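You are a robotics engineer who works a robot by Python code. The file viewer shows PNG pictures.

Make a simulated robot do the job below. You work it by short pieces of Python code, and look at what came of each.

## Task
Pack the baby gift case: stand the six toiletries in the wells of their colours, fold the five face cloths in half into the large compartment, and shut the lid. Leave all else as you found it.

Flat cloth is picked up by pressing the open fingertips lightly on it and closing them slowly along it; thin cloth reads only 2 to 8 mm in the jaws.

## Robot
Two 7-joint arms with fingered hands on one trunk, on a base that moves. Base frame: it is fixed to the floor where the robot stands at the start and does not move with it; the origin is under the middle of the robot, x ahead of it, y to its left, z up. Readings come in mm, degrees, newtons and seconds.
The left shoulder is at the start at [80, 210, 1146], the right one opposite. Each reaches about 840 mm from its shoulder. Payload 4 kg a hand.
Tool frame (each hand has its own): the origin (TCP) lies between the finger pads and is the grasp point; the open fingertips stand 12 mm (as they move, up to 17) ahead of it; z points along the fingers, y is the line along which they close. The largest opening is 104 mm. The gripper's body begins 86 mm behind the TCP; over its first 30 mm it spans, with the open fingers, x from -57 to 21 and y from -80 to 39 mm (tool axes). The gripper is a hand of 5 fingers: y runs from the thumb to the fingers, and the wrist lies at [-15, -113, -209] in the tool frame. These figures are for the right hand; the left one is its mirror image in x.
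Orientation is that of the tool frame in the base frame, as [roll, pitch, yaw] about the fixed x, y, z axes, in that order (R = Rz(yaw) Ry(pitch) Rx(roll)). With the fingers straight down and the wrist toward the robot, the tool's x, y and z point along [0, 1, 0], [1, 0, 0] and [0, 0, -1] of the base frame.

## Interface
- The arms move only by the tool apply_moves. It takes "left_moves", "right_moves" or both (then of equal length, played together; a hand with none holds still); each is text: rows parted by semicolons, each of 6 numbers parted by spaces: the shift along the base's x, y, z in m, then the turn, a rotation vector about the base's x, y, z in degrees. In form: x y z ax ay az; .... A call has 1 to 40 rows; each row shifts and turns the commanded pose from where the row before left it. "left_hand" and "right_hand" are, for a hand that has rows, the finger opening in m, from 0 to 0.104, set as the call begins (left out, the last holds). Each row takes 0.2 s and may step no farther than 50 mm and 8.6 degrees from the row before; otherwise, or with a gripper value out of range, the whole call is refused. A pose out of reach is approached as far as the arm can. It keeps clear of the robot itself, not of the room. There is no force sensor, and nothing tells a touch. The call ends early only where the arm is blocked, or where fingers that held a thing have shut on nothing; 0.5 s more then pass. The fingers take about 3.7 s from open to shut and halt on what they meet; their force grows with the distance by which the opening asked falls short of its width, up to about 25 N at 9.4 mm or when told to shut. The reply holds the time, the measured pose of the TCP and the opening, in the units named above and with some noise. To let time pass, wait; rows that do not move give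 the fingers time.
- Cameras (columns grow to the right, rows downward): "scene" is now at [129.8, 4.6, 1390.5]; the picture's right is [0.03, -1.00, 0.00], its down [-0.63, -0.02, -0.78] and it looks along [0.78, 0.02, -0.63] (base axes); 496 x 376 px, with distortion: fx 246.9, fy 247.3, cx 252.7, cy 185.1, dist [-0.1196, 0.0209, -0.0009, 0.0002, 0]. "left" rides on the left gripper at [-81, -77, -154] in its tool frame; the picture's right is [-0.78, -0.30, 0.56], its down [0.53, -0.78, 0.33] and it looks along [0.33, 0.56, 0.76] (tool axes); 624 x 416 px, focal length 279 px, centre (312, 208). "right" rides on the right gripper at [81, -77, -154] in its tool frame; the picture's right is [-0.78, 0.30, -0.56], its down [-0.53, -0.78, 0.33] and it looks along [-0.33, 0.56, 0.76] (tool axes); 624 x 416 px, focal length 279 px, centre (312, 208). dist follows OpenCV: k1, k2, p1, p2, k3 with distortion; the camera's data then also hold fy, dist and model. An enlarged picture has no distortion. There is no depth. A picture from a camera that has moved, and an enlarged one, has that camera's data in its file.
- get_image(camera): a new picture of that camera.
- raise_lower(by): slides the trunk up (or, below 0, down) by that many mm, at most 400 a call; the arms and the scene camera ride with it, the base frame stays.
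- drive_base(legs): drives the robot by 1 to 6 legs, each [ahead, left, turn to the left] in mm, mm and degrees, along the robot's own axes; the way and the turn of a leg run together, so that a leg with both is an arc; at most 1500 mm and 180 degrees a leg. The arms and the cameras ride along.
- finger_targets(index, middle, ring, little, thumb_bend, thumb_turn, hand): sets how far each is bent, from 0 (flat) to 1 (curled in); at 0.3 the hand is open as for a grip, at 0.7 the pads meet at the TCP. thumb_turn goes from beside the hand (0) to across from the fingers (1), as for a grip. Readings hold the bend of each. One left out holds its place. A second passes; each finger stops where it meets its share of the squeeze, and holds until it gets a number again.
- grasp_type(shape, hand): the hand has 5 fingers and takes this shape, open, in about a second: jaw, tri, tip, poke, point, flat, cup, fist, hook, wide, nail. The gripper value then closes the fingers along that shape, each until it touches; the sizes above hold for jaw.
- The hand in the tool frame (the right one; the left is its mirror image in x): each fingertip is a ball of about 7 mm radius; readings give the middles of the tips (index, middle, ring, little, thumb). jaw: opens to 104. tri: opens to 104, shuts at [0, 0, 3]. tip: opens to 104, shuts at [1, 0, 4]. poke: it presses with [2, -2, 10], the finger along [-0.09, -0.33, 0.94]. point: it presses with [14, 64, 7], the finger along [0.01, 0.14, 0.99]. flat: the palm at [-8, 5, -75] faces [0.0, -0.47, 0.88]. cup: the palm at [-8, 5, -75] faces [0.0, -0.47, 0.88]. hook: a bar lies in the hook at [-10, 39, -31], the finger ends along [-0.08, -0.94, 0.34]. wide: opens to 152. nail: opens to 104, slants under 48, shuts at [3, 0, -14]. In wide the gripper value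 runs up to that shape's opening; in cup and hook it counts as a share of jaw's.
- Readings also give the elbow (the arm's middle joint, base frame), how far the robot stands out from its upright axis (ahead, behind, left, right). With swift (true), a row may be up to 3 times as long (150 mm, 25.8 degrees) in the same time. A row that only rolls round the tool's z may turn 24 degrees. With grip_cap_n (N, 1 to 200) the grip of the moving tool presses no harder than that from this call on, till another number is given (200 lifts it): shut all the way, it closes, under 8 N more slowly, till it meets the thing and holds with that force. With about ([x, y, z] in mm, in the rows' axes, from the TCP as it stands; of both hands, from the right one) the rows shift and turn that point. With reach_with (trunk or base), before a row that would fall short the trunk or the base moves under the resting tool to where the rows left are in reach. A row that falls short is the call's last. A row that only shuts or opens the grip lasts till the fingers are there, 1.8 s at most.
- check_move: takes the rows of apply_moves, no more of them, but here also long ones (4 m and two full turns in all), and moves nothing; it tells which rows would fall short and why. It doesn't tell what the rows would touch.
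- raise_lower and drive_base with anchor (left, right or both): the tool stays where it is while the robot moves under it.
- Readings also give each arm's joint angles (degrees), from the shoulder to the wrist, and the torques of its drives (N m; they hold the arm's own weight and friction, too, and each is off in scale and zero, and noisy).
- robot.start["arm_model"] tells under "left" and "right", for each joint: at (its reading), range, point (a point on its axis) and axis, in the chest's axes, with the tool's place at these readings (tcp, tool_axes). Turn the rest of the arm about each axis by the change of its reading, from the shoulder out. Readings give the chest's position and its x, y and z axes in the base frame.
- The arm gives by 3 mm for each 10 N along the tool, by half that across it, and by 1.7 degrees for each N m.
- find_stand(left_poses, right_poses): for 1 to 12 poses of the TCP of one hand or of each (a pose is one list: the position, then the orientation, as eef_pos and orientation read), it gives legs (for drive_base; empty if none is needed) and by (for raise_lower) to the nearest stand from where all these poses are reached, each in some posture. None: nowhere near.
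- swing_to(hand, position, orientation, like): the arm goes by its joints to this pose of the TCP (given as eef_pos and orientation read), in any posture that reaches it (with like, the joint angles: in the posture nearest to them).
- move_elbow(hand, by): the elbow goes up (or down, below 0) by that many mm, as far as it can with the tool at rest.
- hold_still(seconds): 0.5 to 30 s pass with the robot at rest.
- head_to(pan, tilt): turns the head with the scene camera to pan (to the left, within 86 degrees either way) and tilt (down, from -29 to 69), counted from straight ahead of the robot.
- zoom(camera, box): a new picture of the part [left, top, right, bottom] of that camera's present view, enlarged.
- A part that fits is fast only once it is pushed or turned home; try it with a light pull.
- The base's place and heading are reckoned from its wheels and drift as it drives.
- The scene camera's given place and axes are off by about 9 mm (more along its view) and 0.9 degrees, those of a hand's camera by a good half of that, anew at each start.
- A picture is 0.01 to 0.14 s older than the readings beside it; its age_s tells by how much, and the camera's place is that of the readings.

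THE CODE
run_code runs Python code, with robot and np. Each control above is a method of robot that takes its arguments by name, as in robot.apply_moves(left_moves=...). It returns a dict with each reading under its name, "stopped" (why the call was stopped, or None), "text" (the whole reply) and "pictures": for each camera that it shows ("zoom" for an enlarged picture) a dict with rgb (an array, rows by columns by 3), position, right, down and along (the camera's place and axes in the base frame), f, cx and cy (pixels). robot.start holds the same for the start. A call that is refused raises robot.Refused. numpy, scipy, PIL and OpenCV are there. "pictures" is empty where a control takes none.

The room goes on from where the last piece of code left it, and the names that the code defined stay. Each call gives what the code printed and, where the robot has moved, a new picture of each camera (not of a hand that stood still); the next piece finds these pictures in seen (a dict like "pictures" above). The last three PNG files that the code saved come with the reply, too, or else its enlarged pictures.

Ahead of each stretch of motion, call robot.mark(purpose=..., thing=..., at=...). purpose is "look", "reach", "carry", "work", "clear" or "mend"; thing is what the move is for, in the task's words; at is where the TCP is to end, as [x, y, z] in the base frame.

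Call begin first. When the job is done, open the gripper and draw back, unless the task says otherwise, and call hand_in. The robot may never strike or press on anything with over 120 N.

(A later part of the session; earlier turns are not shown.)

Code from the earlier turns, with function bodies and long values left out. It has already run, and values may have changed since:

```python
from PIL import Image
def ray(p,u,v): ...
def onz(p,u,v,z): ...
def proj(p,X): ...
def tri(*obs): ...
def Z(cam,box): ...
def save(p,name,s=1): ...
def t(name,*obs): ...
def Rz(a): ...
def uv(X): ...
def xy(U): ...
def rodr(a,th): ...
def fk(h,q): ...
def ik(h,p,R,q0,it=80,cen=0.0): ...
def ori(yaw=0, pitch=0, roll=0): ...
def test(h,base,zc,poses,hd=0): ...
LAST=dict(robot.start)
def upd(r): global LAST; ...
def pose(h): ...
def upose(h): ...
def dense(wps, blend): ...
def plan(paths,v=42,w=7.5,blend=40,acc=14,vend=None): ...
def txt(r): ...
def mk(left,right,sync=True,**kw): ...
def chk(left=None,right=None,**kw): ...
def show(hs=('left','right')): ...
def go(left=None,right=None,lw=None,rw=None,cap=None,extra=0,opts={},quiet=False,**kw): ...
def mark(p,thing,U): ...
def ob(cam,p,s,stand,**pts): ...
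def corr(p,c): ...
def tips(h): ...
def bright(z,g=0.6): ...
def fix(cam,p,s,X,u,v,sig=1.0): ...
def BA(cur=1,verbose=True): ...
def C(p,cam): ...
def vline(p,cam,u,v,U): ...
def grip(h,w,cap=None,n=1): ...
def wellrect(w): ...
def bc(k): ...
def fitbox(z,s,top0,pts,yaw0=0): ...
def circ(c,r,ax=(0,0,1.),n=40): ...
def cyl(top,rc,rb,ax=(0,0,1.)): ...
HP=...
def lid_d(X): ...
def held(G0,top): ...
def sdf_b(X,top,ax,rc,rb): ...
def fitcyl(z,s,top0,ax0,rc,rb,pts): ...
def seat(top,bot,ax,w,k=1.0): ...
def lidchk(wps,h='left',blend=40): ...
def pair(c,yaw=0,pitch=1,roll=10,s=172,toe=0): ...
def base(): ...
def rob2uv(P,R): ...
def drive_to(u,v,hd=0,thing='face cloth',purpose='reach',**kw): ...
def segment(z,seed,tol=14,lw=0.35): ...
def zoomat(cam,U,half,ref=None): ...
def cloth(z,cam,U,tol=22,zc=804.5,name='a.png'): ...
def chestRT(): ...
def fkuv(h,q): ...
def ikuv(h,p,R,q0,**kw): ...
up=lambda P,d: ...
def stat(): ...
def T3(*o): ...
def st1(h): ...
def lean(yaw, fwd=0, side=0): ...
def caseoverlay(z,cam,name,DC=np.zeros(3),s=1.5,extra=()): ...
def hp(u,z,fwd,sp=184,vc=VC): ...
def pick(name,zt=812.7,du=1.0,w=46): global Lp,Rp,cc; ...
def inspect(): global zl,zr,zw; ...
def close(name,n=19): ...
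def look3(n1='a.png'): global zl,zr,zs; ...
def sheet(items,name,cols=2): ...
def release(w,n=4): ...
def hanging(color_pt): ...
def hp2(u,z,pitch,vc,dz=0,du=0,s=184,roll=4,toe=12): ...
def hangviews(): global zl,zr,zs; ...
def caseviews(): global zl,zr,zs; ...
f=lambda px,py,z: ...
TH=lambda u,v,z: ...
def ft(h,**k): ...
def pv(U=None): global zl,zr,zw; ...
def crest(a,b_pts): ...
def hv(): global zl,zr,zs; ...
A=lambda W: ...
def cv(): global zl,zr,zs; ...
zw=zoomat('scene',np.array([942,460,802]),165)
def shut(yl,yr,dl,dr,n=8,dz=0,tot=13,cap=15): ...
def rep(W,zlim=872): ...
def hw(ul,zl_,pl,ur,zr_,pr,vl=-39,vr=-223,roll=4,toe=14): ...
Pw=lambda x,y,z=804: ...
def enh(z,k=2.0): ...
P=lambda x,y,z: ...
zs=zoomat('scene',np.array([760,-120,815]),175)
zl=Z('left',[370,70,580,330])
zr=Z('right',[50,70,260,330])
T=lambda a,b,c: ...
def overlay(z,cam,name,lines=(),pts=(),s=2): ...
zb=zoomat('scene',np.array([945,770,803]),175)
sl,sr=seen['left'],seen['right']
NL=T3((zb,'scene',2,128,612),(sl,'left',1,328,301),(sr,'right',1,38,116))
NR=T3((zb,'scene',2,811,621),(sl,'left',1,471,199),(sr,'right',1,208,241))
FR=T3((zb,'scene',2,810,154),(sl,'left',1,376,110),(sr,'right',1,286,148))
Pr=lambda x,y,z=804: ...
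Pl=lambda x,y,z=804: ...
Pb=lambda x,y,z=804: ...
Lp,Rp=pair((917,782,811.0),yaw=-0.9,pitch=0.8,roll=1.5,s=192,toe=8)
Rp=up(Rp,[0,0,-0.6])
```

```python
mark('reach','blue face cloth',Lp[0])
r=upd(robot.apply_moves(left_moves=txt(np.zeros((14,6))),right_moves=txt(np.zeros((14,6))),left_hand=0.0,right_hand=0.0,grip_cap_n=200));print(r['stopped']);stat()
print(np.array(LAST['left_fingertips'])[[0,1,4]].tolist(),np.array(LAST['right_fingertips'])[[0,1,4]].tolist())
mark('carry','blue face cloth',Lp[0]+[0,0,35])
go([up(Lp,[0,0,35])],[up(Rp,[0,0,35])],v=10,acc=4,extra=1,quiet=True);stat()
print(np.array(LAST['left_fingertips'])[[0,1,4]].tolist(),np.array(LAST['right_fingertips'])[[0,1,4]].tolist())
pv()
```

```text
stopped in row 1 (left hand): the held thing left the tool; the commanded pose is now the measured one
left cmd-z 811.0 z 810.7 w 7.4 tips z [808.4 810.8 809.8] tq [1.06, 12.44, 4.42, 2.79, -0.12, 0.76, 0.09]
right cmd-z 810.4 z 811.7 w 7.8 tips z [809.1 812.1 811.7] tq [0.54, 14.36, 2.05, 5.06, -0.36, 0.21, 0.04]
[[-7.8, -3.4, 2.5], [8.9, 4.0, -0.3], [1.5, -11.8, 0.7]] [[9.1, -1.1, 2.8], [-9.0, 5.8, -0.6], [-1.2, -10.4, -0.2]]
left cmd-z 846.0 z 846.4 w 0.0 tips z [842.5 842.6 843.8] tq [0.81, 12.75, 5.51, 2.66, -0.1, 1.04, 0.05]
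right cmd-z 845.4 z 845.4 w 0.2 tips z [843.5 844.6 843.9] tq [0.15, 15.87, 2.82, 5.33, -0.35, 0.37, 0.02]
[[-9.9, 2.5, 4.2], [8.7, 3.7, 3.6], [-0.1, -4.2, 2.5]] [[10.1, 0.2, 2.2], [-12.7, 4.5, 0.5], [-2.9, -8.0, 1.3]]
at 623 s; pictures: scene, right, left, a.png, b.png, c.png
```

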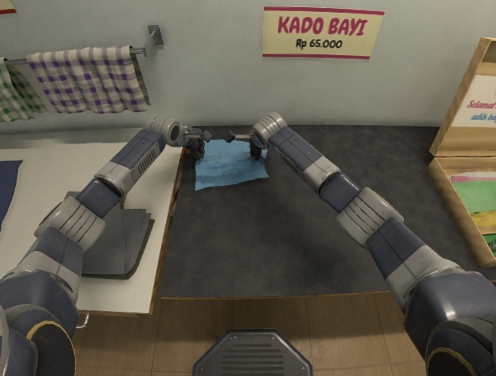

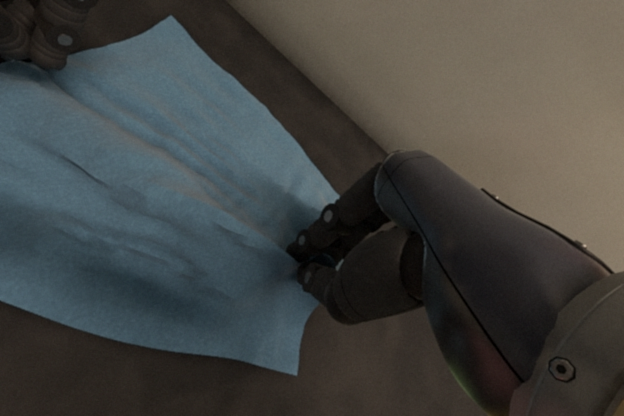

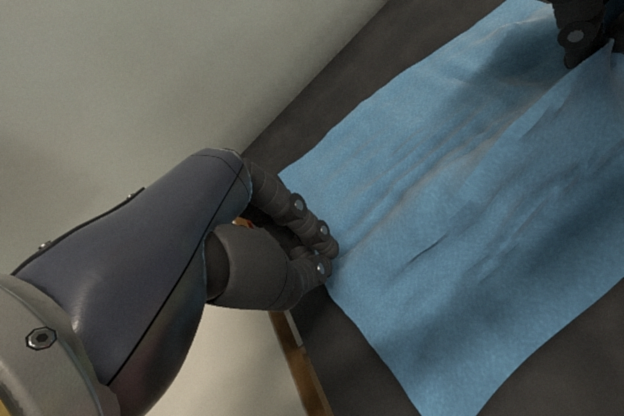

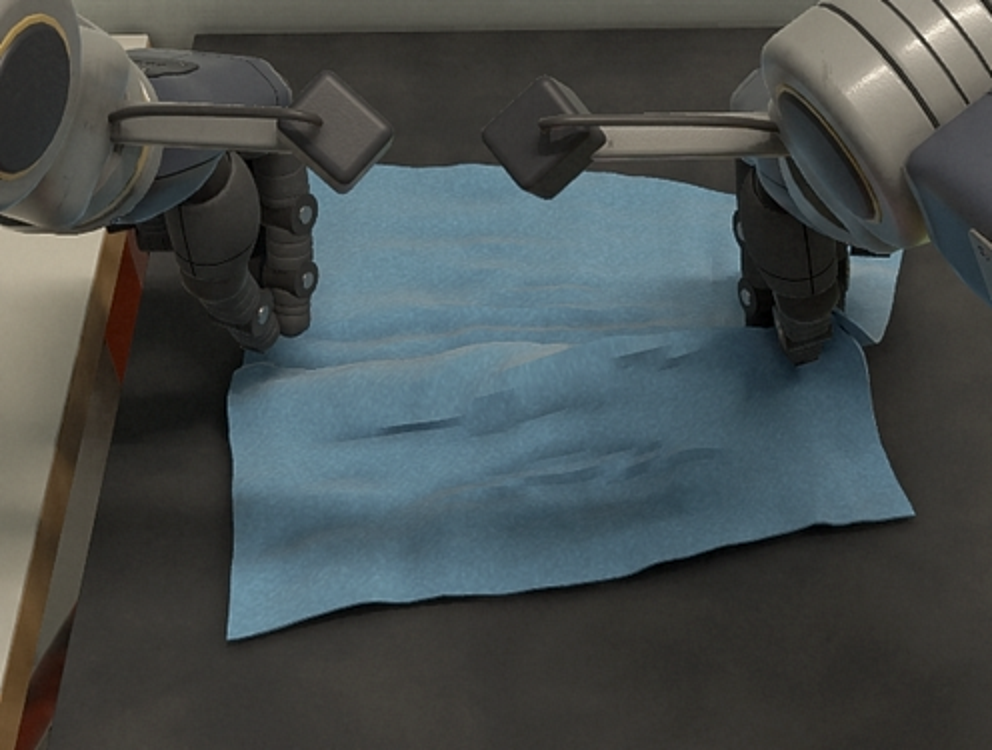

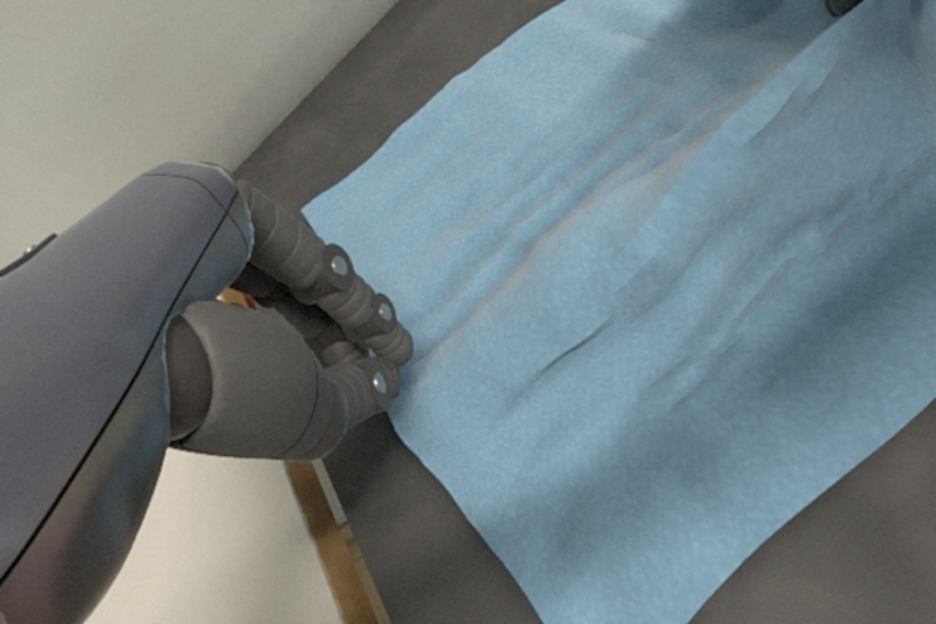

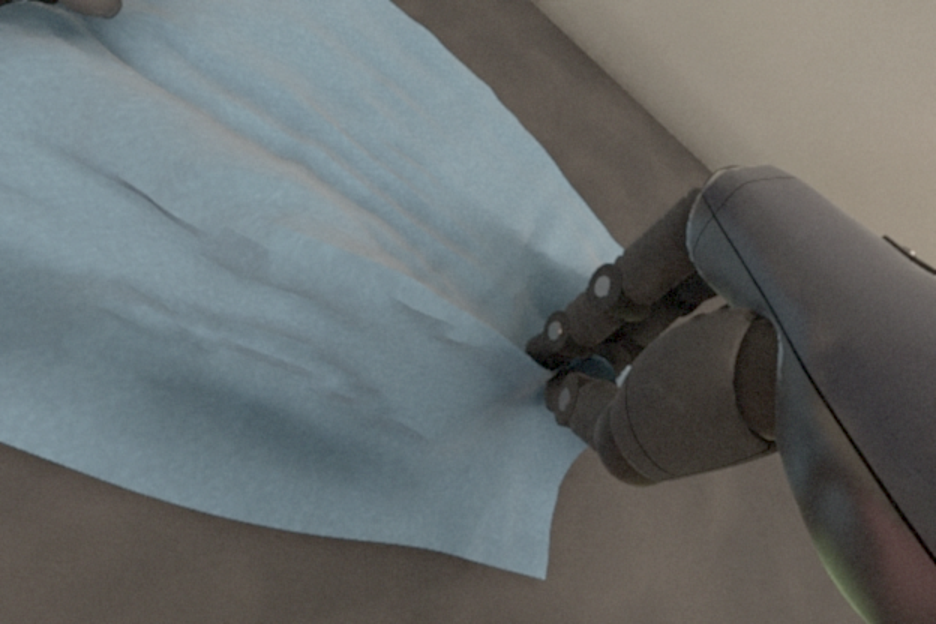

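```python
sl,sr=seen['left'],seen['right']
Pw=lambda x,y,z=804:uv(onz(C(zw,'scene'),x/2,y/2,z)).round(0)
print('near L',Pw(228,638),'near R',Pw(914,516),T3((zw,'scene',2,914,516),(sr,'right',1,297,374)),'near edge',Pw(400,601),Pw(600,581),Pw(820,524))
Pr=lambda x,y,z=804:uv(onz(C(sr,'right'),x,y,z)).round(0);Pl=lambda x,y,z=804:uv(onz(C(sl,'left'),x,y,z)).round(0)
print('far L',Pr(171,15),Pl(279,174),'far edge',Pw(400,167),Pw(600,172),Pw(730,193),Pr(300,150),Pr(338,203))
print('left edge',Pw(232,500),Pw(228,400,808),Pw(235,368,812),Pw(247,352,806),Pr(70,55),Pr(130,38))
z1=zoomat('scene',np.array([915,865,812]),55);z1b=zoomat('scene',np.array([930,680,820]),75)
a=np.hstack([np.array(Image.fromarray(bright(z,0.7)['rgb']).resize((744,562),Image.BICUBIC)) for z in(z1,z1b)]);save(a,'a.png')
z2=Z('left',[520,0,624,104]);save(bright(z2,0.6),'b.png',1.5)
z3=Z('right',[0,10,150,130]);save(bright(z3,0.5),'c.png',1.5)
show()
```

```text
near L [804. 881. 804.] near R [860. 642. 804.] (array([862.2, 641.3, 802.3]), [0.6, 0.6]) near edge [820. 823. 804.] [830. 753. 804.] [856. 676. 804.]
far L [1051.  891.  804.] [1052.  887.  804.] far edge [1044.  847.  804.] [1041.  765.  804.] [1029.  711.  804.] [1031.  729.  804.] [1010.  668.  804.]
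left edge [866. 889. 804.] [911. 897. 808.] [923. 895. 812.] [937. 894. 806.] [953. 891. 804.] [999. 886. 804.]
left uvz [918.  877.9 846.4] z [0.01, -0.03, -1.0] y [0.99, -0.15, 0.01] w 0.0 q [24.0, 60.0, -65.0, 49.0, 46.0, -49.0, 12.0] elb [ 522. 1026. 1060.]
right uvz [915.1 685.5 845.4] z [0.01, 0.03, -1.0] y [0.99, 0.12, 0.01] w 0.2 q [-2.0, 59.0, -52.0, 41.0, 24.0, -54.0, 33.0] elb [ 555.  475. 1052.]
at 623 s; pictures: a.png, b.png, c.png
```

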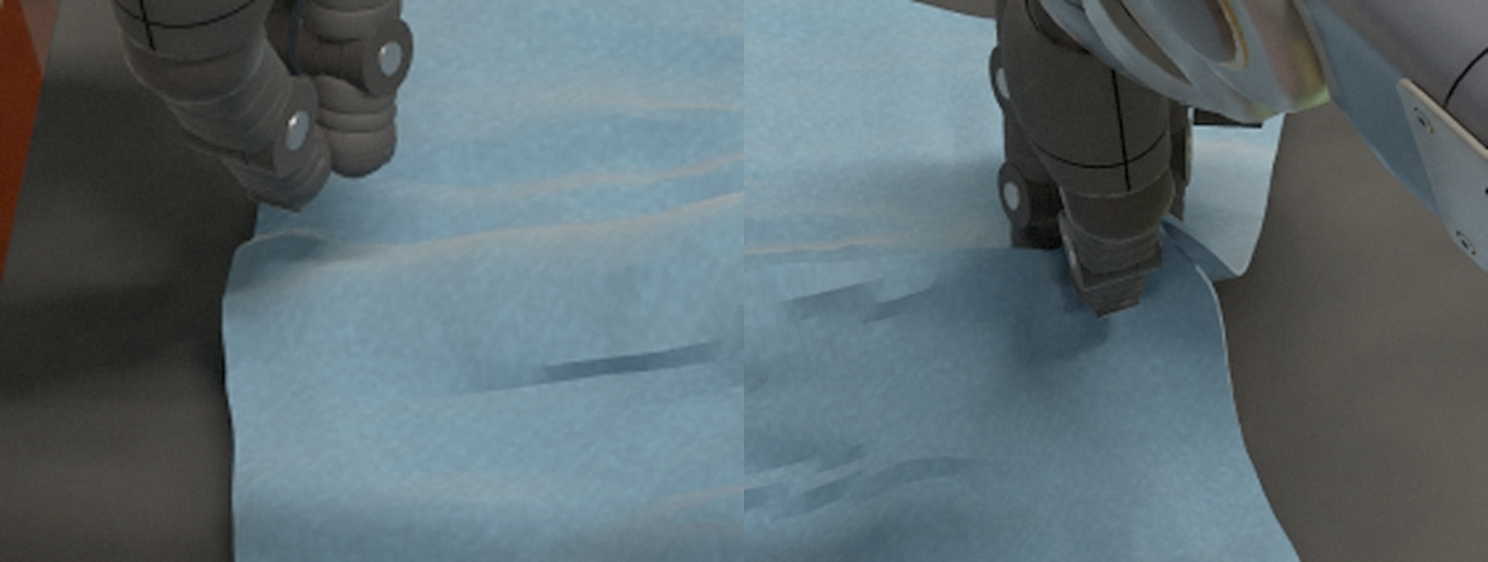

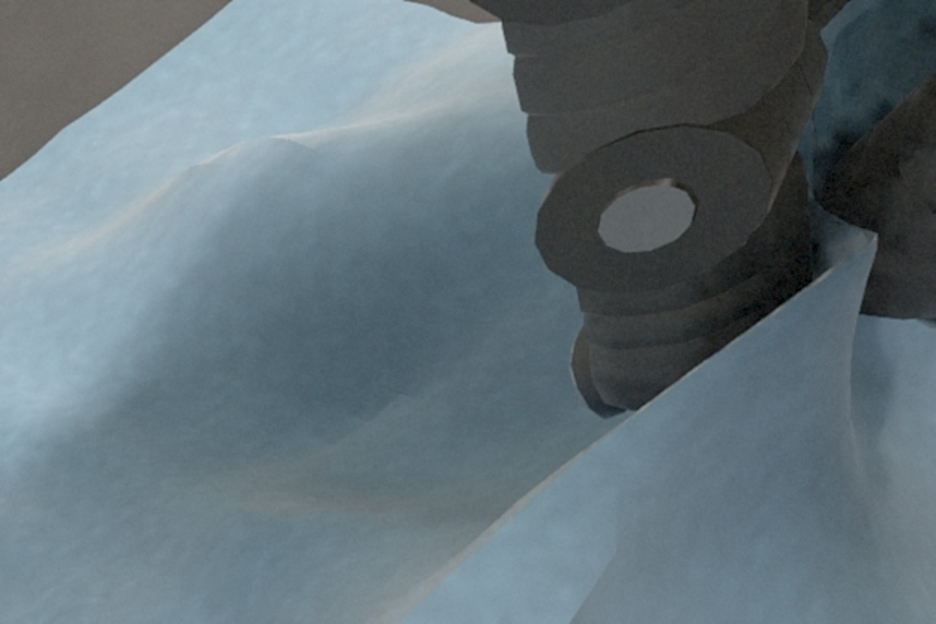

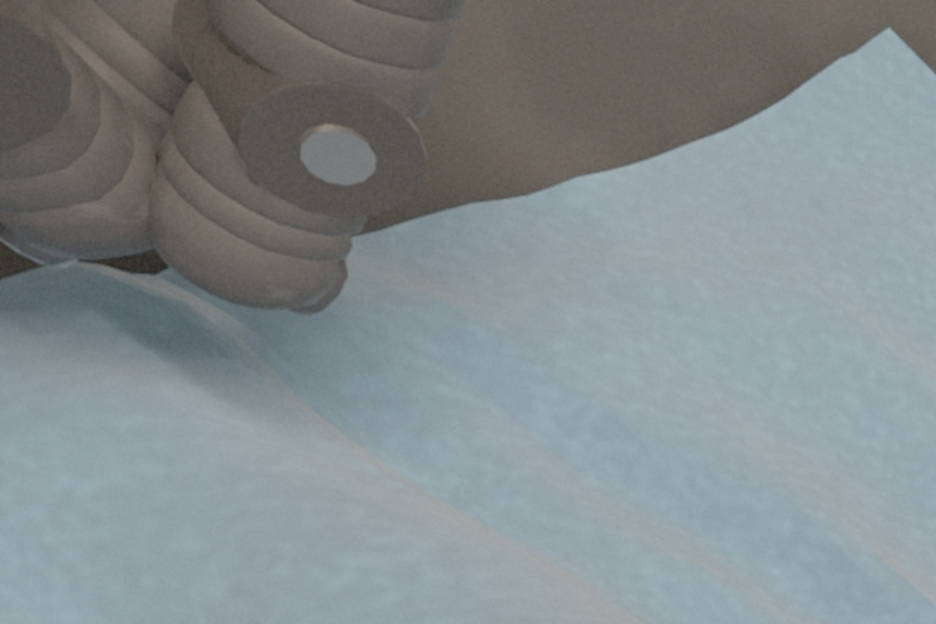

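```python
Lp2=(np.array([916.,867,810.8]),Lp[1])
mark('mend','blue face cloth',Lp2[0])
grip('left',60,n=4)
go(left=[up(Lp2,[0,0,14]),Lp2],v=14,acc=7,vend=3,extra=1,blend=6,quiet=True);stat()
r=upd(robot.apply_moves(left_moves=txt(np.zeros((13,6))),left_hand=0.0,grip_cap_n=200));print(r['stopped']);stat()
print(np.array(LAST['left_fingertips'])[[0,1,4]].tolist(),np.array(LAST['right_fingertips'])[[0,1,4]].tolist())
pv()
```

```text
grip 59.5 None [[-9.2, 37.1, 4.0], [8.6, 36.5, 3.4], [25.9, -6.5, -56.6], [36.4, -8.3, -61.6], [0.4, -38.3, 3.4]] 624.5
left cmd-z 810.8 z 812.9 w 59.7 tips z [809.6 809.8 809.3] tq [0.43, 11.47, 4.11, 2.03, -0.15, 0.7, 0.07]
right cmd-z 845.4 z 845.8 w 0.2 tips z [843.9 845.  844.3] tq [0.18, 16.55, 2.82, 5.47, -0.35, 0.29, 0.03]
None
left cmd-z 810.8 z 812.0 w 0.0 tips z [809.9 808.1 809.7] tq [-0.12, 11.25, 4.06, 2.26, 0.15, 0.51, 0.06]
right cmd-z 845.4 z 845.8 w 0.2 tips z [843.9 845.  844.3] tq [0.47, 16.44, 2.76, 5.35, -0.38, 0.32, 0.0]
[[-6.9, -2.7, 2.2], [9.4, -2.5, 3.7], [-1.4, -15.1, 2.1]] [[10.1, 0.2, 2.2], [-12.7, 4.5, 0.5], [-2.9, -8.0, 1.3]]
at 634 s; pictures: scene, left, a.png, b.png, c.png
```

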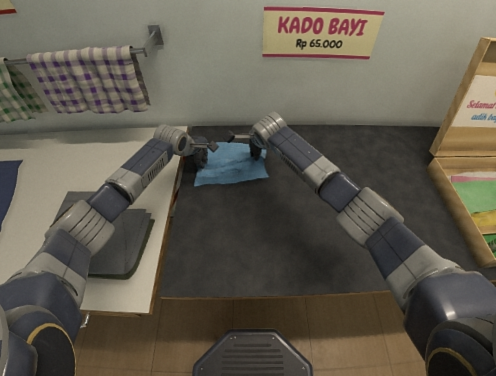

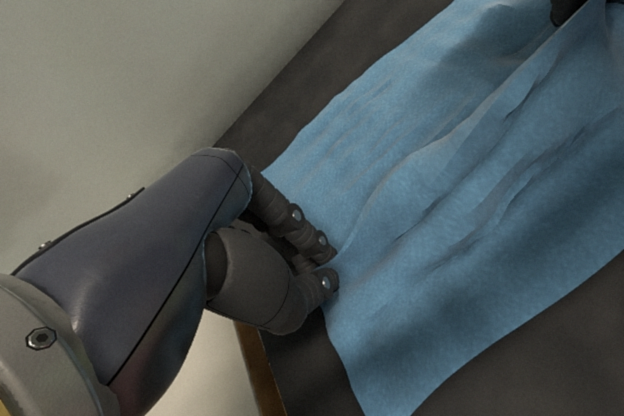

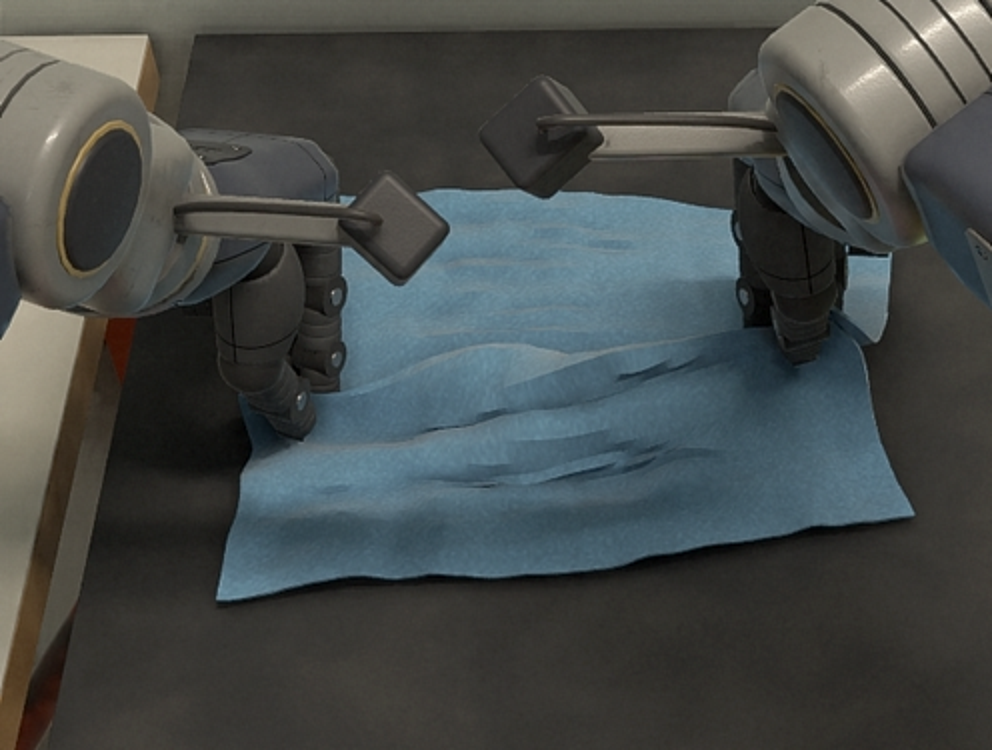

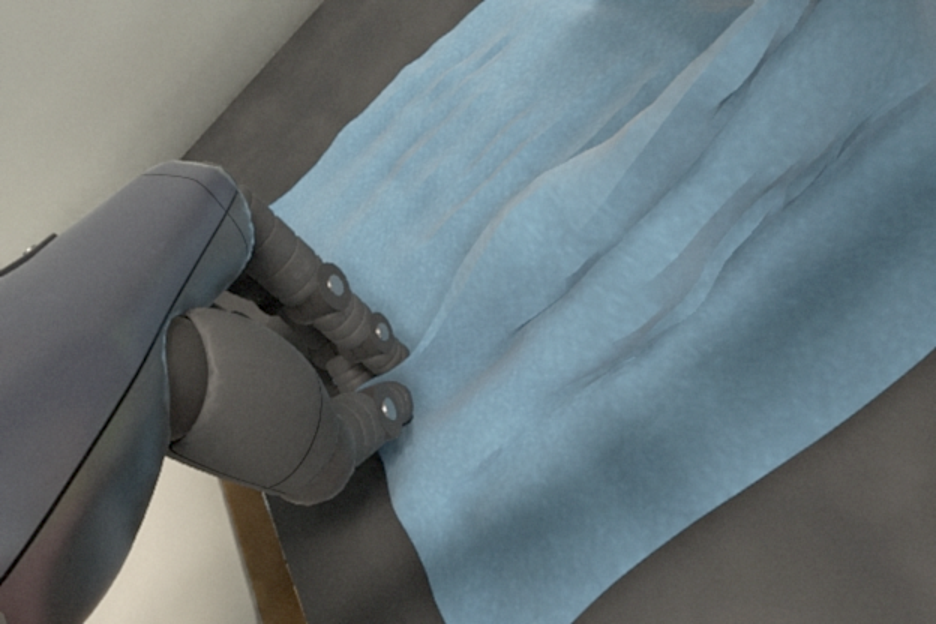

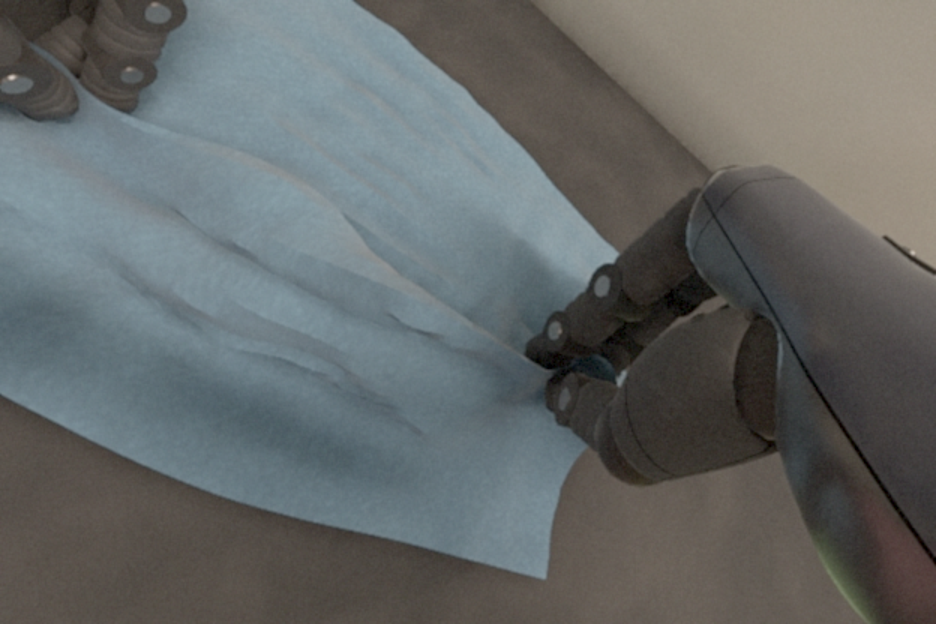

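```python
Pw=lambda x,y,z=804:uv(onz(C(zw,'scene'),x/2,y/2,z)).round(0)
print('near L',Pw(217,601),'far',Pw(345,197),Pw(450,188))
vt=776
W=[hp2(912,852,2,vt,s=183,roll=1.5,toe=9),hp2(895,905,6,vt-5,s=184,roll=2,toe=11),hp2(820,990,10,vt-40,s=185,roll=3,toe=12),hp2(735,1035,6,vt-85,s=186,roll=3,toe=12)]
rep(W)
mark('carry','blue face cloth',W[-1][0][0])
go([w[0] for w in W],[w[1] for w in W],v=28,acc=6,vend=8,extra=1,blend=25,quiet=True);stat()
print(np.array(LAST['left_fingertips'])[[0,1,4]].tolist(),np.array(LAST['right_fingertips'])[[0,1,4]].tolist())
hv()
```

```text
near L [820. 887. 804.] far [1026.  868.  804.] [1031.  825.  804.]
left [912. 868. 852.] low v (852.0, 899.0) | right [912. 684. 852.] low v (653.0, 700.0) | cams 57.0
left [895. 863. 905.] low v None | right [895. 679. 905.] low v None | cams 70.0
left [820. 828. 990.] low v None | right [820. 644. 990.] low v None | cams 84.0
left [ 735.  784. 1035.] low v None | right [ 735.  598. 1035.] low v None | cams 81.0
left cmd-z 1035.0 z 1033.5 w 0.0 tips z [1031.4 1032.6 1030.8] tq [1.11, 8.34, 6.19, 1.53, -0.63, 1.02, 0.0]
right cmd-z 1035.0 z 1035.4 w 0.2 tips z [1033.8 1034.6 1033.1] tq [-0.24, 11.02, 3.59, 3.89, -0.55, 0.37, 0.06]
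[[-8.7, -0.1, 2.6], [10.2, -9.2, -0.6], [-3.8, -13.5, 1.5]] [[10.1, 0.2, 2.2], [-12.7, 4.5, 0.5], [-2.9, -8.0, 1.3]]
at 640 s; pictures: scene, right, left, a.png, b.png, c.png
```

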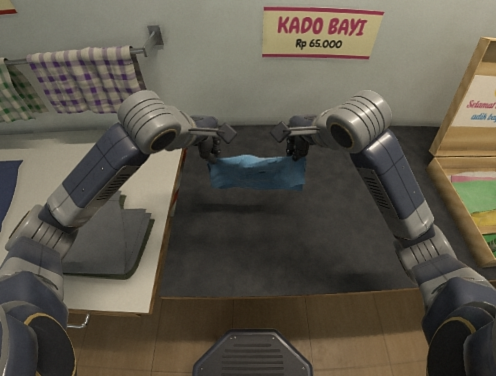

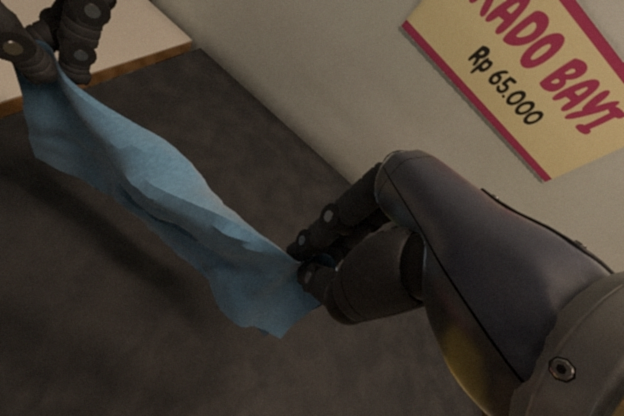

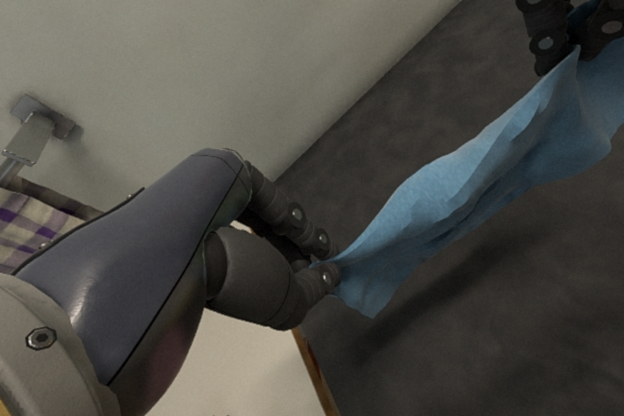

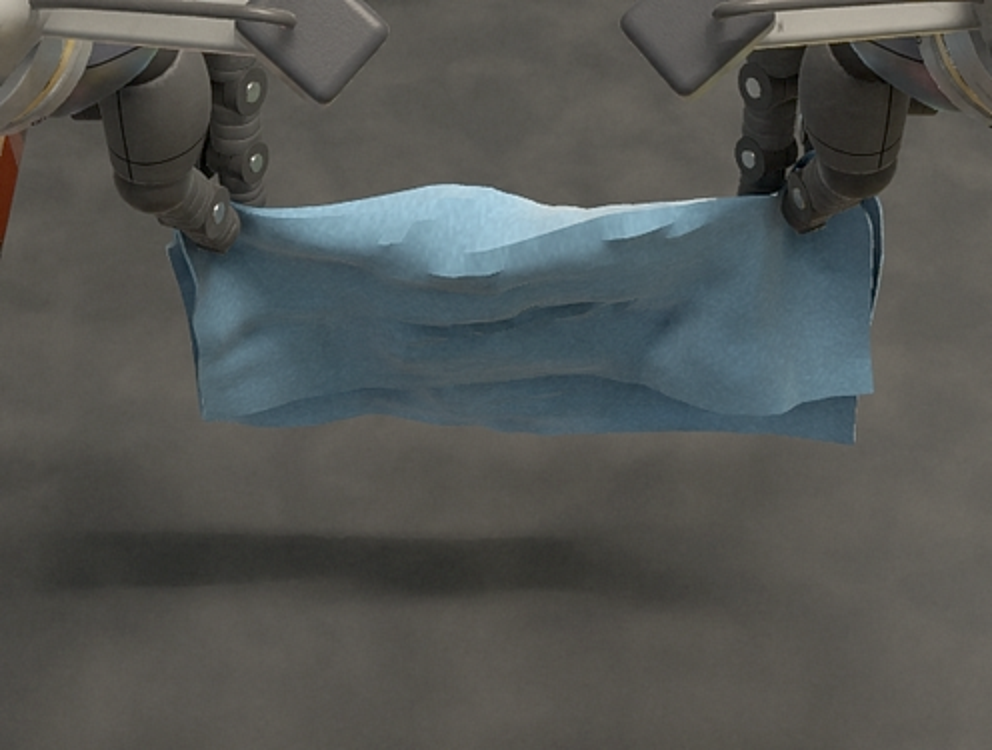

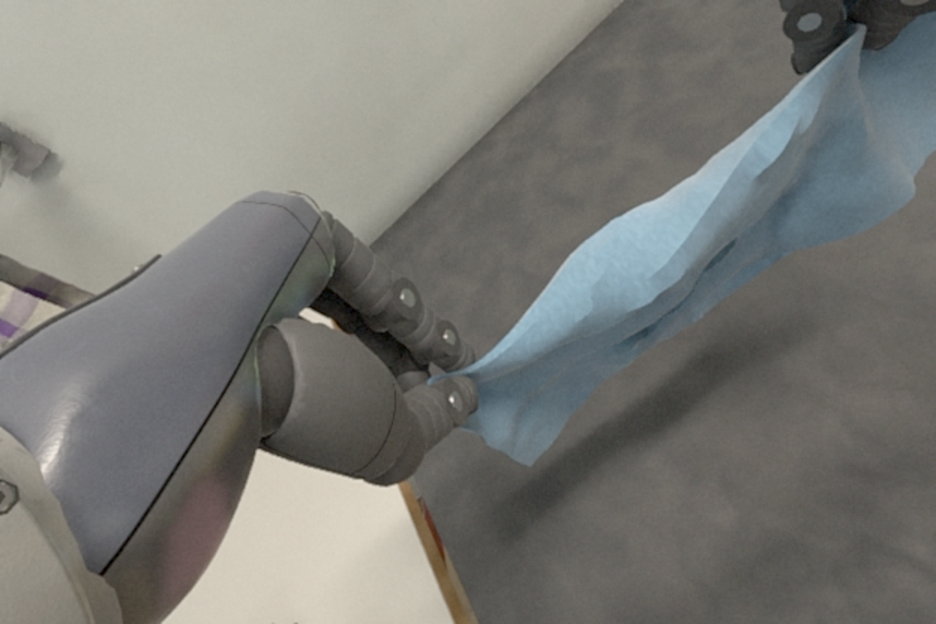

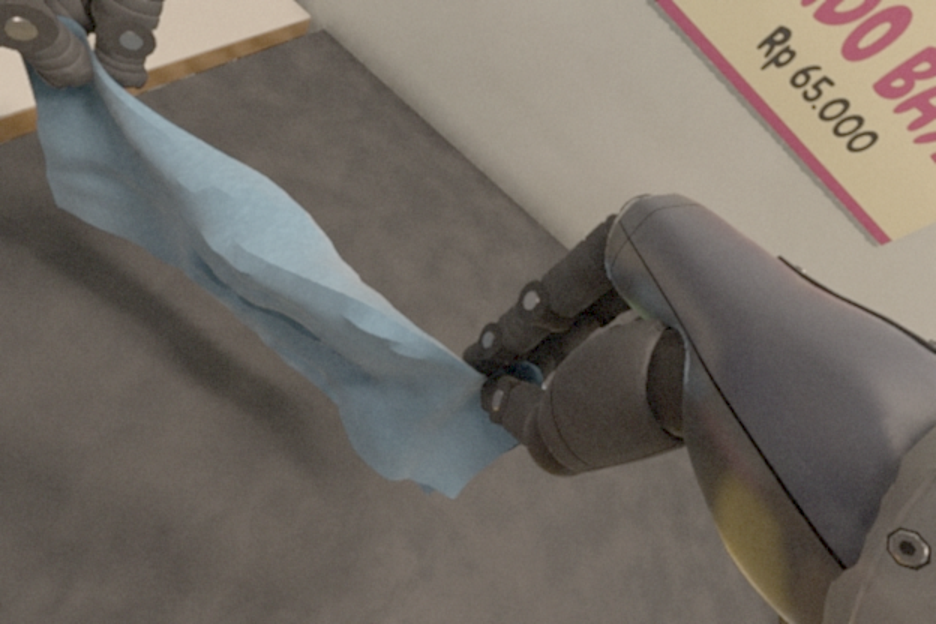

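```python
print('near L',T3((zs,'scene',2,203,417),(zl,'left',1.5,530,465),(zr,'right',1.5,57,207)))
print('near R',T3((zs,'scene',2,873,393),(zr,'right',1.5,453,497)),'far R',T3((zs,'scene',2,855,443),(zr,'right',1.5,428,492)))
P=lambda x,y,z:uv(onz(C(zs,'scene'),x/2,y/2,z)).round(0)
for z in(910,920,930):print(z,P(855,443,z),P(540,435,z),P(270,428,z))
show()
b,h=base();off=(upose('left')[0][1]+upose('right')[0][1])/2-b[1];print(b,h,off)
```

```text
near L (array([718. , 799.1, 932.1]), [1.4, 0.7, 1.5])
near R (array([716. , 561.2, 952.5]), [0.5, 0.5]) far R (array([724.8, 560.4, 910.5]), [0.9, 0.9])
910 [726. 559. 910.] [728. 677. 910.] [731. 779. 910.]
920 [718. 562. 920.] [721. 678. 920.] [723. 778. 920.]
930 [711. 564. 930.] [714. 678. 930.] [716. 776. 930.]
left uvz [ 734.6  784.1 1033.5] z [0.09, -0.07, -0.99] y [0.97, -0.2, 0.11] w 0.0 q [35.0, 62.0, -64.0, 110.0, 38.0, -88.0, 43.0] elb [ 500. 1067. 1068.]
right uvz [ 735.5  598.2 1035.4] z [0.09, 0.08, -0.99] y [0.97, 0.21, 0.1] w 0.2 q [28.0, 51.0, -50.0, 110.0, 29.0, -96.0, 32.0] elb [ 495.  365. 1017.]
[223.5 686.1   0. ] 0.6999999999999993 5.074234098445913
at 640 s; pictures: none, as the robot has not moved
```

```python
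drive_to(226,-122-off,0,'blue face cloth','carry')
show()
zs=Z('scene',[165,110,345,260]);save(bright(zs,0.9),'a.png',2)
```

```text
base (array([ 228.2, -136.5,    0. ]), 0.3000000000000007) None
left uvz [ 742.8  -46.2 1033.7] z [0.09, -0.08, -0.99] y [0.97, -0.2, 0.11] w 0.0 q [35.0, 62.0, -64.0, 110.0, 38.0, -88.0, 43.0] elb [ 510.  237. 1068.]
right uvz [ 742.7 -231.3 1035.5] z [0.09, 0.08, -0.99] y [0.97, 0.2, 0.11] w 0.2 q [28.0, 51.0, -50.0, 111.0, 29.0, -96.0, 32.0] elb [ 502. -464. 1017.]
at 645 s; pictures: scene, right, left, a.png
```

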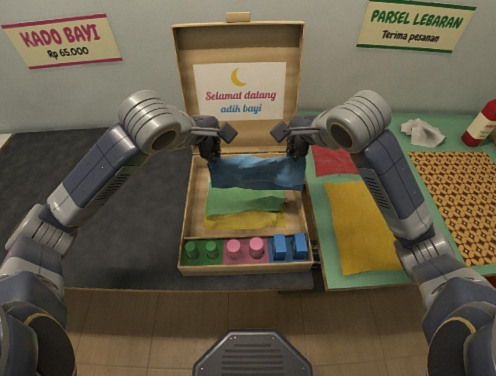

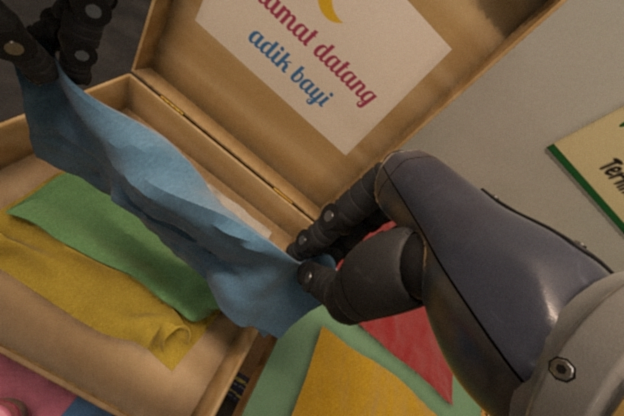

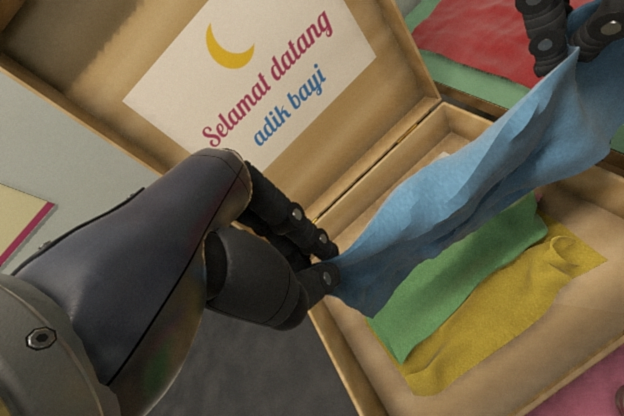

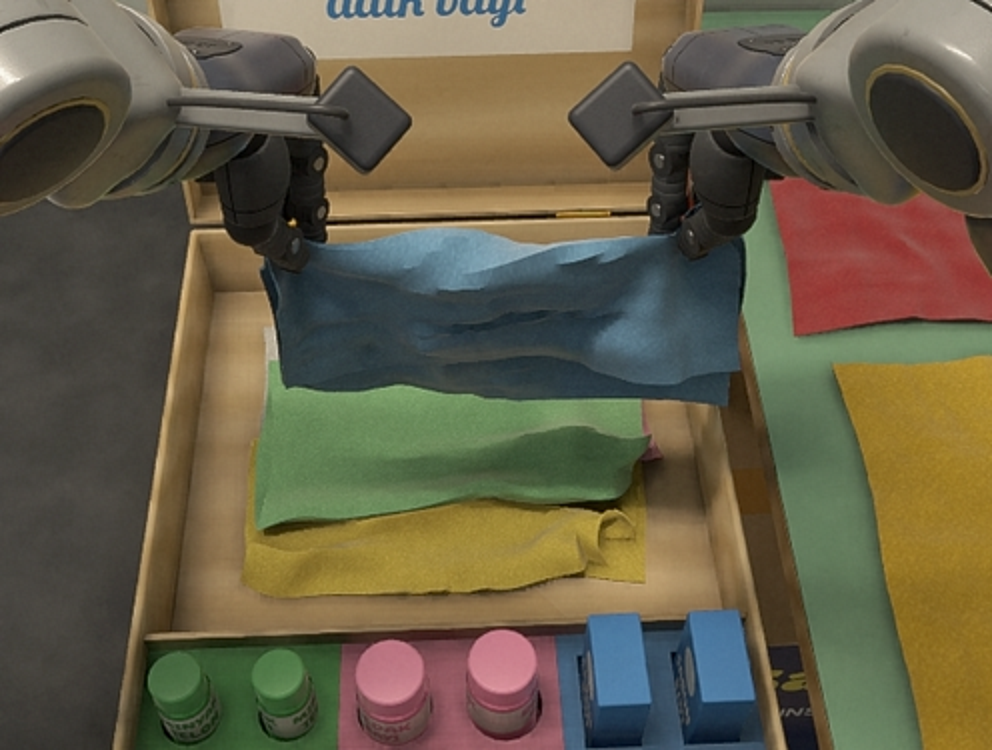

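```python
P=lambda x,y,z:uv(onz(C(zs,'scene'),x/2,y/2,z)).round(0)
print('left rim inner',P(145,640,865),P(200,232,865),'right rim inner',P(748,610,865),P(715,410,865))
print('divider',P(147,636,855),P(580,621,855),'hinge',P(450,218,867),'floor back L',P(214,291,806))
print('green fold',P(258,529,818),P(620,499,822),'green edges',P(269,363,818),P(650,435,834),'curl',P(610,512,835))
```

```text
left rim inner [612.  38. 865.] [907.  54. 865.] right rim inner [ 631. -277.  865.] [ 761. -274.  865.]
divider [619.  40. 855.] [ 629. -189.  855.] hinge [ 919. -114.  867.] floor back L [907.  55. 806.]
green fold [706.  -2. 818.] [ 726. -220.  822.] green edges [833.   6. 818.] [ 764. -239.  834.] curl [ 709. -212.  835.]
at 645 s; pictures: none, as the robot has not moved
```

```python
vc=-108;vv=dict(vl=vc+93,vr=vc-93,roll=3,toe=12)
W=[hw(716,972,-4,720,974,-5,**vv),hw(727,943,-6,732,946,-7,**vv),hw(748,925,-6,751,927,-8,**vv),hw(768,905,-6,764,907,-8,**vv),hw(803,873,-5,794,876,-9,**vv),hw(829,849,-4,815,851,-10,**vv)]
rep(W);lidchk([w[0] for w in W],'left');lidchk([w[1] for w in W],'right');chk([w[0] for w in W],[w[1] for w in W])
mark('carry','blue face cloth',W[-1][0][0])
go([w[0] for w in W],[w[1] for w in W],v=20,acc=10,vend=6,extra=1,blend=10)
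cv()
```

```text
left [716. -15. 972.] low v None | right [ 720. -201.  974.] low v None | cams 71.0
left [727. -15. 943.] low v None | right [ 732. -201.  946.] low v None | cams 69.0
left [748. -15. 925.] low v None | right [ 751. -201.  927.] low v None | cams 69.0
left [768. -15. 905.] low v None | right [ 764. -201.  907.] low v None | cams 68.0
left [803. -15. 873.] low v (-33.0, -15.0) | right [ 794. -201.  876.] low v (-201.0, -183.0) | cams 69.0
left [829. -15. 849.] low v (-33.0, 32.0) | right [ 815. -201.  851.] low v (-247.0, -183.0) | cams 69.0
lid clearance 22 at [829. -15. 849.]
lid clearance 32 at [ 815. -201.  851.]
8 rows: every row is in reach
left fingertips at the last pose, as now bent (base frame): [[777.0, 283.0, 847.0], [766.0, 300.0, 850.0], [771.0, 319.0, 913.0], [768.0, 332.0, 919.0], [764.0, 286.0, 848.0]]
right fingertips at the last pose, as now bent (base frame): [[826.0, 122.0, 848.0], [842.0, 105.0, 848.0], [854.0, 94.0, 914.0], [860.0, 83.0, 919.0], [827.0, 107.0, 851.0]]
left uvz [829.3 -16.3 849.4] z [-0.08, -0.03, -1.0] y [0.97, -0.21, -0.07] w 0.0 q [31.0, 53.0, -71.0, 74.0, 38.0, -63.0, 26.0] elb [ 498.  211. 1031.]
right uvz [ 815.  -202.1  851. ] z [-0.18, 0.02, -0.98] y [0.96, 0.22, -0.17] w 0.2 q [16.0, 48.0, -54.0, 71.0, 30.0, -74.0, 24.0] elb [ 512. -423. 1006.]
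at 648 s; pictures: scene, right, left, a.png, b.png, c.png
```

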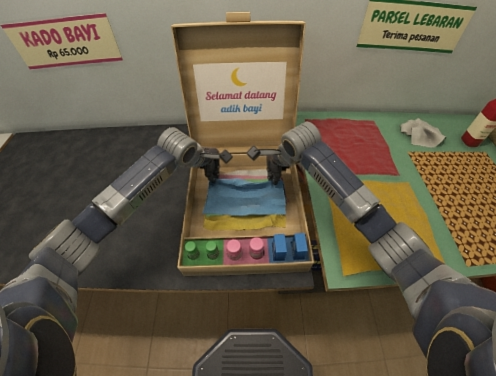

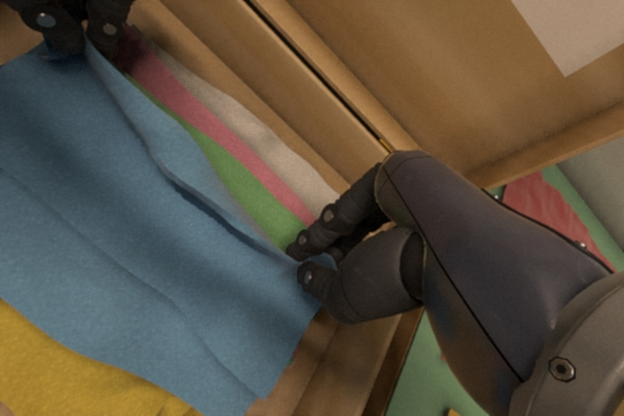

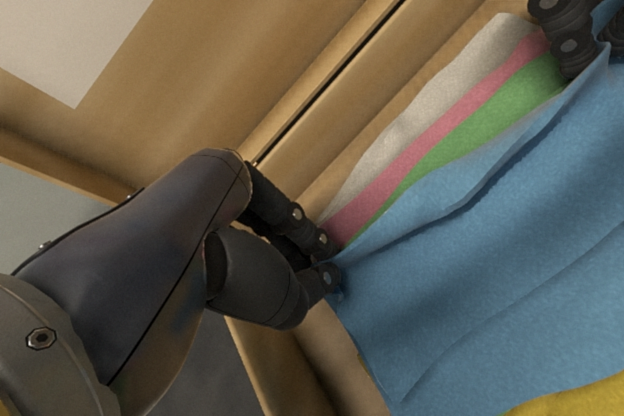

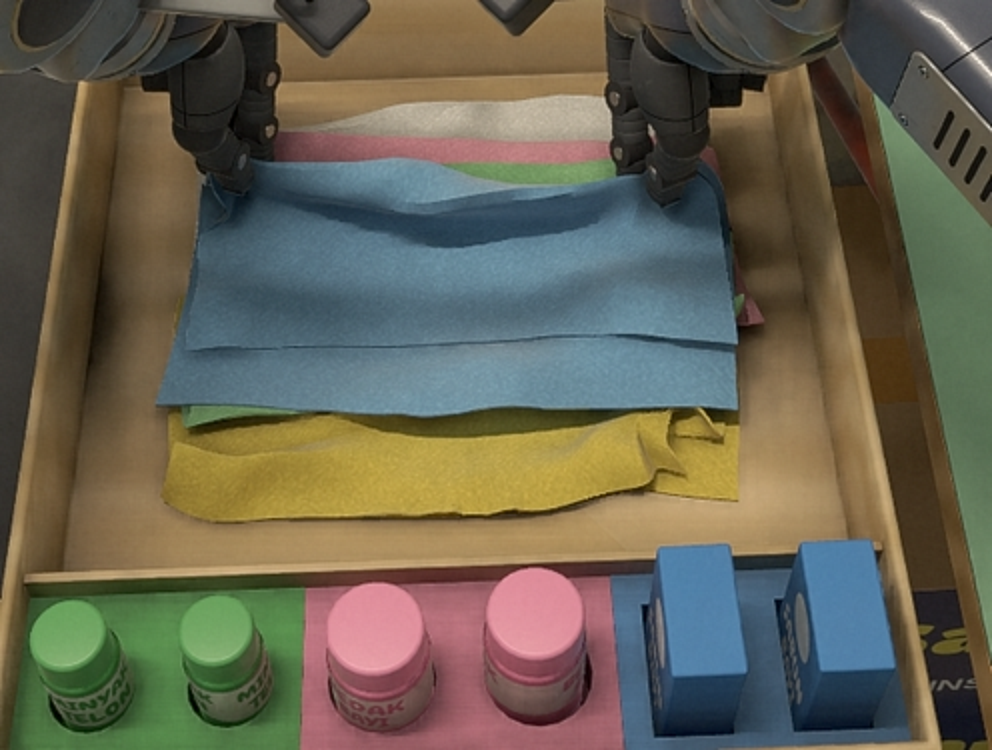

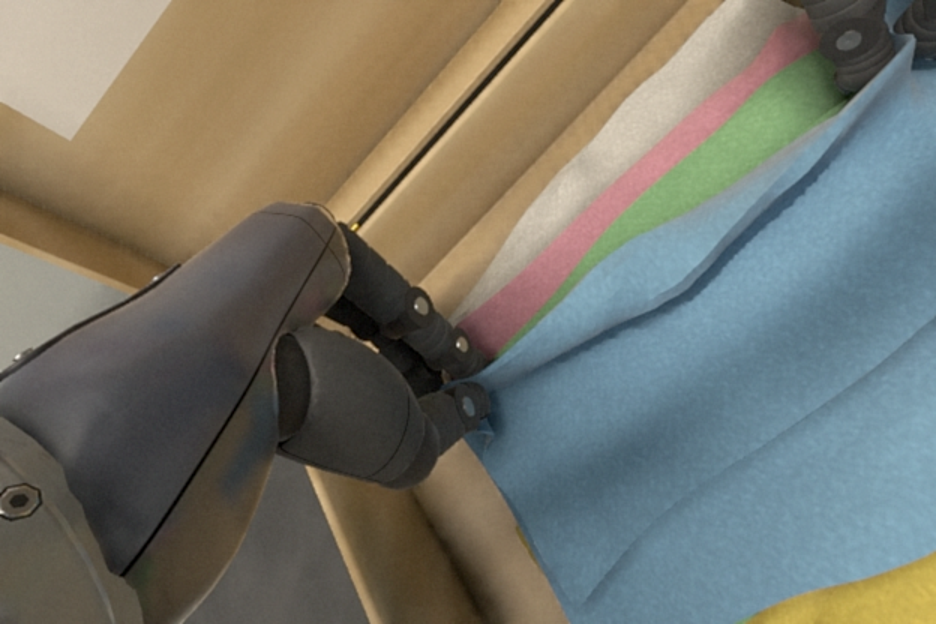

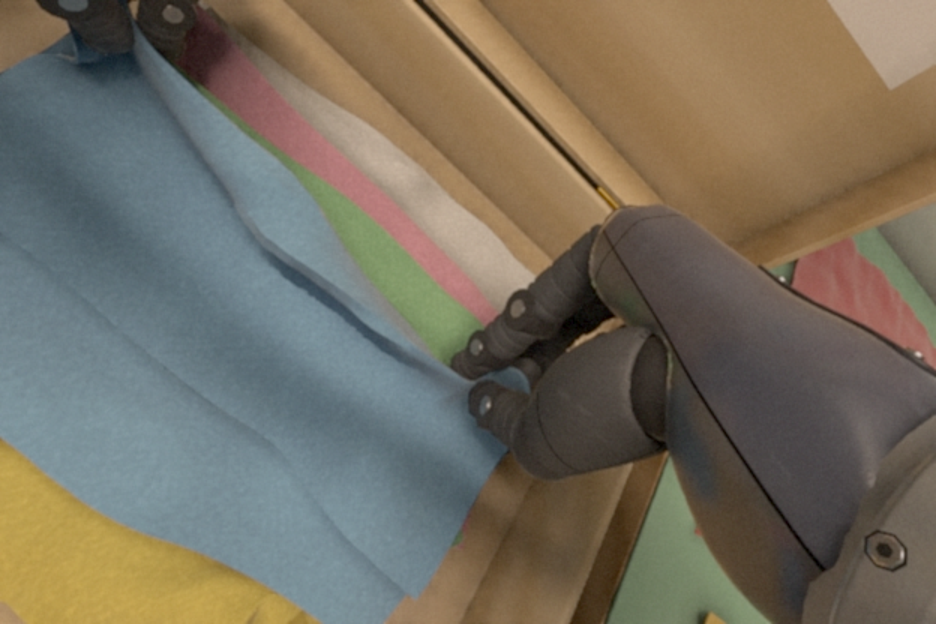

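```python
P=lambda x,y,z:uv(onz(C(zs,'scene'),x/2,y/2,z)).round(0)
print('bottom',P(157,404,819),P(450,412,827),P(738,409,817),'top',P(186,349,822),P(450,345,830),P(737,344,822))
print('top L',T3((zs,'scene',2,186,349),(zl,'left',1.5,582,608)),'top R',T3((zs,'scene',2,737,344),(zr,'right',1.5,416,599)))
print('crest front',T3((zs,'scene',2,440,213),(zl,'left',1.5,690,283),(zr,'right',1.5,262,240)),'crest back',T3((zs,'scene',2,435,162),(zl,'left',1.5,620,245),(zr,'right',1.5,300,180)))
print(uv(tips('left')[4]),uv(tips('left')[1]),uv(tips('right')[4]),uv(tips('right')[1]))
```

```text
bottom [715.  11. 819.] [ 707. -113.  827.] [ 715. -234.  817.] top [741.   1. 822.] [ 738. -112.  830.] [ 745. -236.  822.]
top L (array([739.4,   0.1, 824.2]), [0.9, 0.9]) top R (array([ 737.2, -233.9,  833.3]), [0.1, 0.1])
crest front (array([ 794.9, -104.8,  850.9]), [2.8, 0.3, 3.0]) crest back (array([818.2, -99.8, 858.3]), [5.2, 1.4, 3.9])
[815.2 -17.2 849.1] [822.4  -4.3 850.2] [ 807.7 -206.6  850.9] [ 822.  -213.5  849. ]
at 648 s; pictures: none, as the robot has not moved
```

```python
W0=[hw(830,844,-4,817,845,-10,**vv)]
W=[hw(842,850,8,836,851,4,**vv),hw(850,866,15,848,866,13,**vv),hw(842,892,16,842,892,16,**vv)]
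for w in W0+W:
  for h,(p,R) in zip(('left','right'),w):
    X=p+(HP*([1,1,1] if h=='left' else [-1,1,1]))@R.T;lo=X[X[:,2]<872]
    print(h,p,'max u below rim',lo[:,0].max().round(0) if len(lo) else None,'lid',lid_d(X-[9,9,0]).min().round(0),end=' | ')
  print()
mark('carry','blue face cloth',W0[-1][0][0])
go([w[0] for w in W0],[w[1] for w in W0],v=8,acc=5,quiet=True)
mark('clear','blue face cloth',W[-1][0][0])
r=upd(robot.apply_moves(left_moves=txt(np.zeros((4,6))),right_moves=txt(np.zeros((4,6))),left_hand=0.026,right_hand=0.026,grip_cap_n=200));print(r['stopped'],r['left_width'],r['right_width'])
go([w[0] for w in W],[w[1] for w in W],v=14,w=5,acc=7,extra=1,blend=8)
cv()
```

```text
left [830. -15. 844.] max u below rim 880.0 lid 29.0 | right [ 817. -201.  845.] max u below rim 880.0 lid 38.0 | 
left [842. -15. 850.] max u below rim 885.0 lid 28.0 | right [ 836. -201.  851.] max u below rim 879.0 lid 31.0 | 
left [850. -15. 866.] max u below rim 811.0 lid 26.0 | right [ 848. -201.  866.] max u below rim 891.0 lid 28.0 | 
left [842. -15. 892.] max u below rim None lid 39.0 | right [ 842. -201.  892.] max u below rim None lid 39.0 | 
None 23.9 25.6
left uvz [841.8 -14.6 891.7] z [0.26, -0.1, -0.96] y [0.94, -0.19, 0.28] w 23.9 q [41.0, 44.0, -73.0, 88.0, 20.0, -50.0, 31.0] elb [447. 220. 997.]
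right uvz [ 842.3 -200.8  892.2] z [0.25, 0.1, -0.96] y [0.94, 0.19, 0.27] w 25.6 q [25.0, 36.0, -57.0, 86.0, 10.0, -56.0, 29.0] elb [ 457. -434.  969.]
at 653 s; pictures: scene, right, left, a.png, b.png, c.png
```

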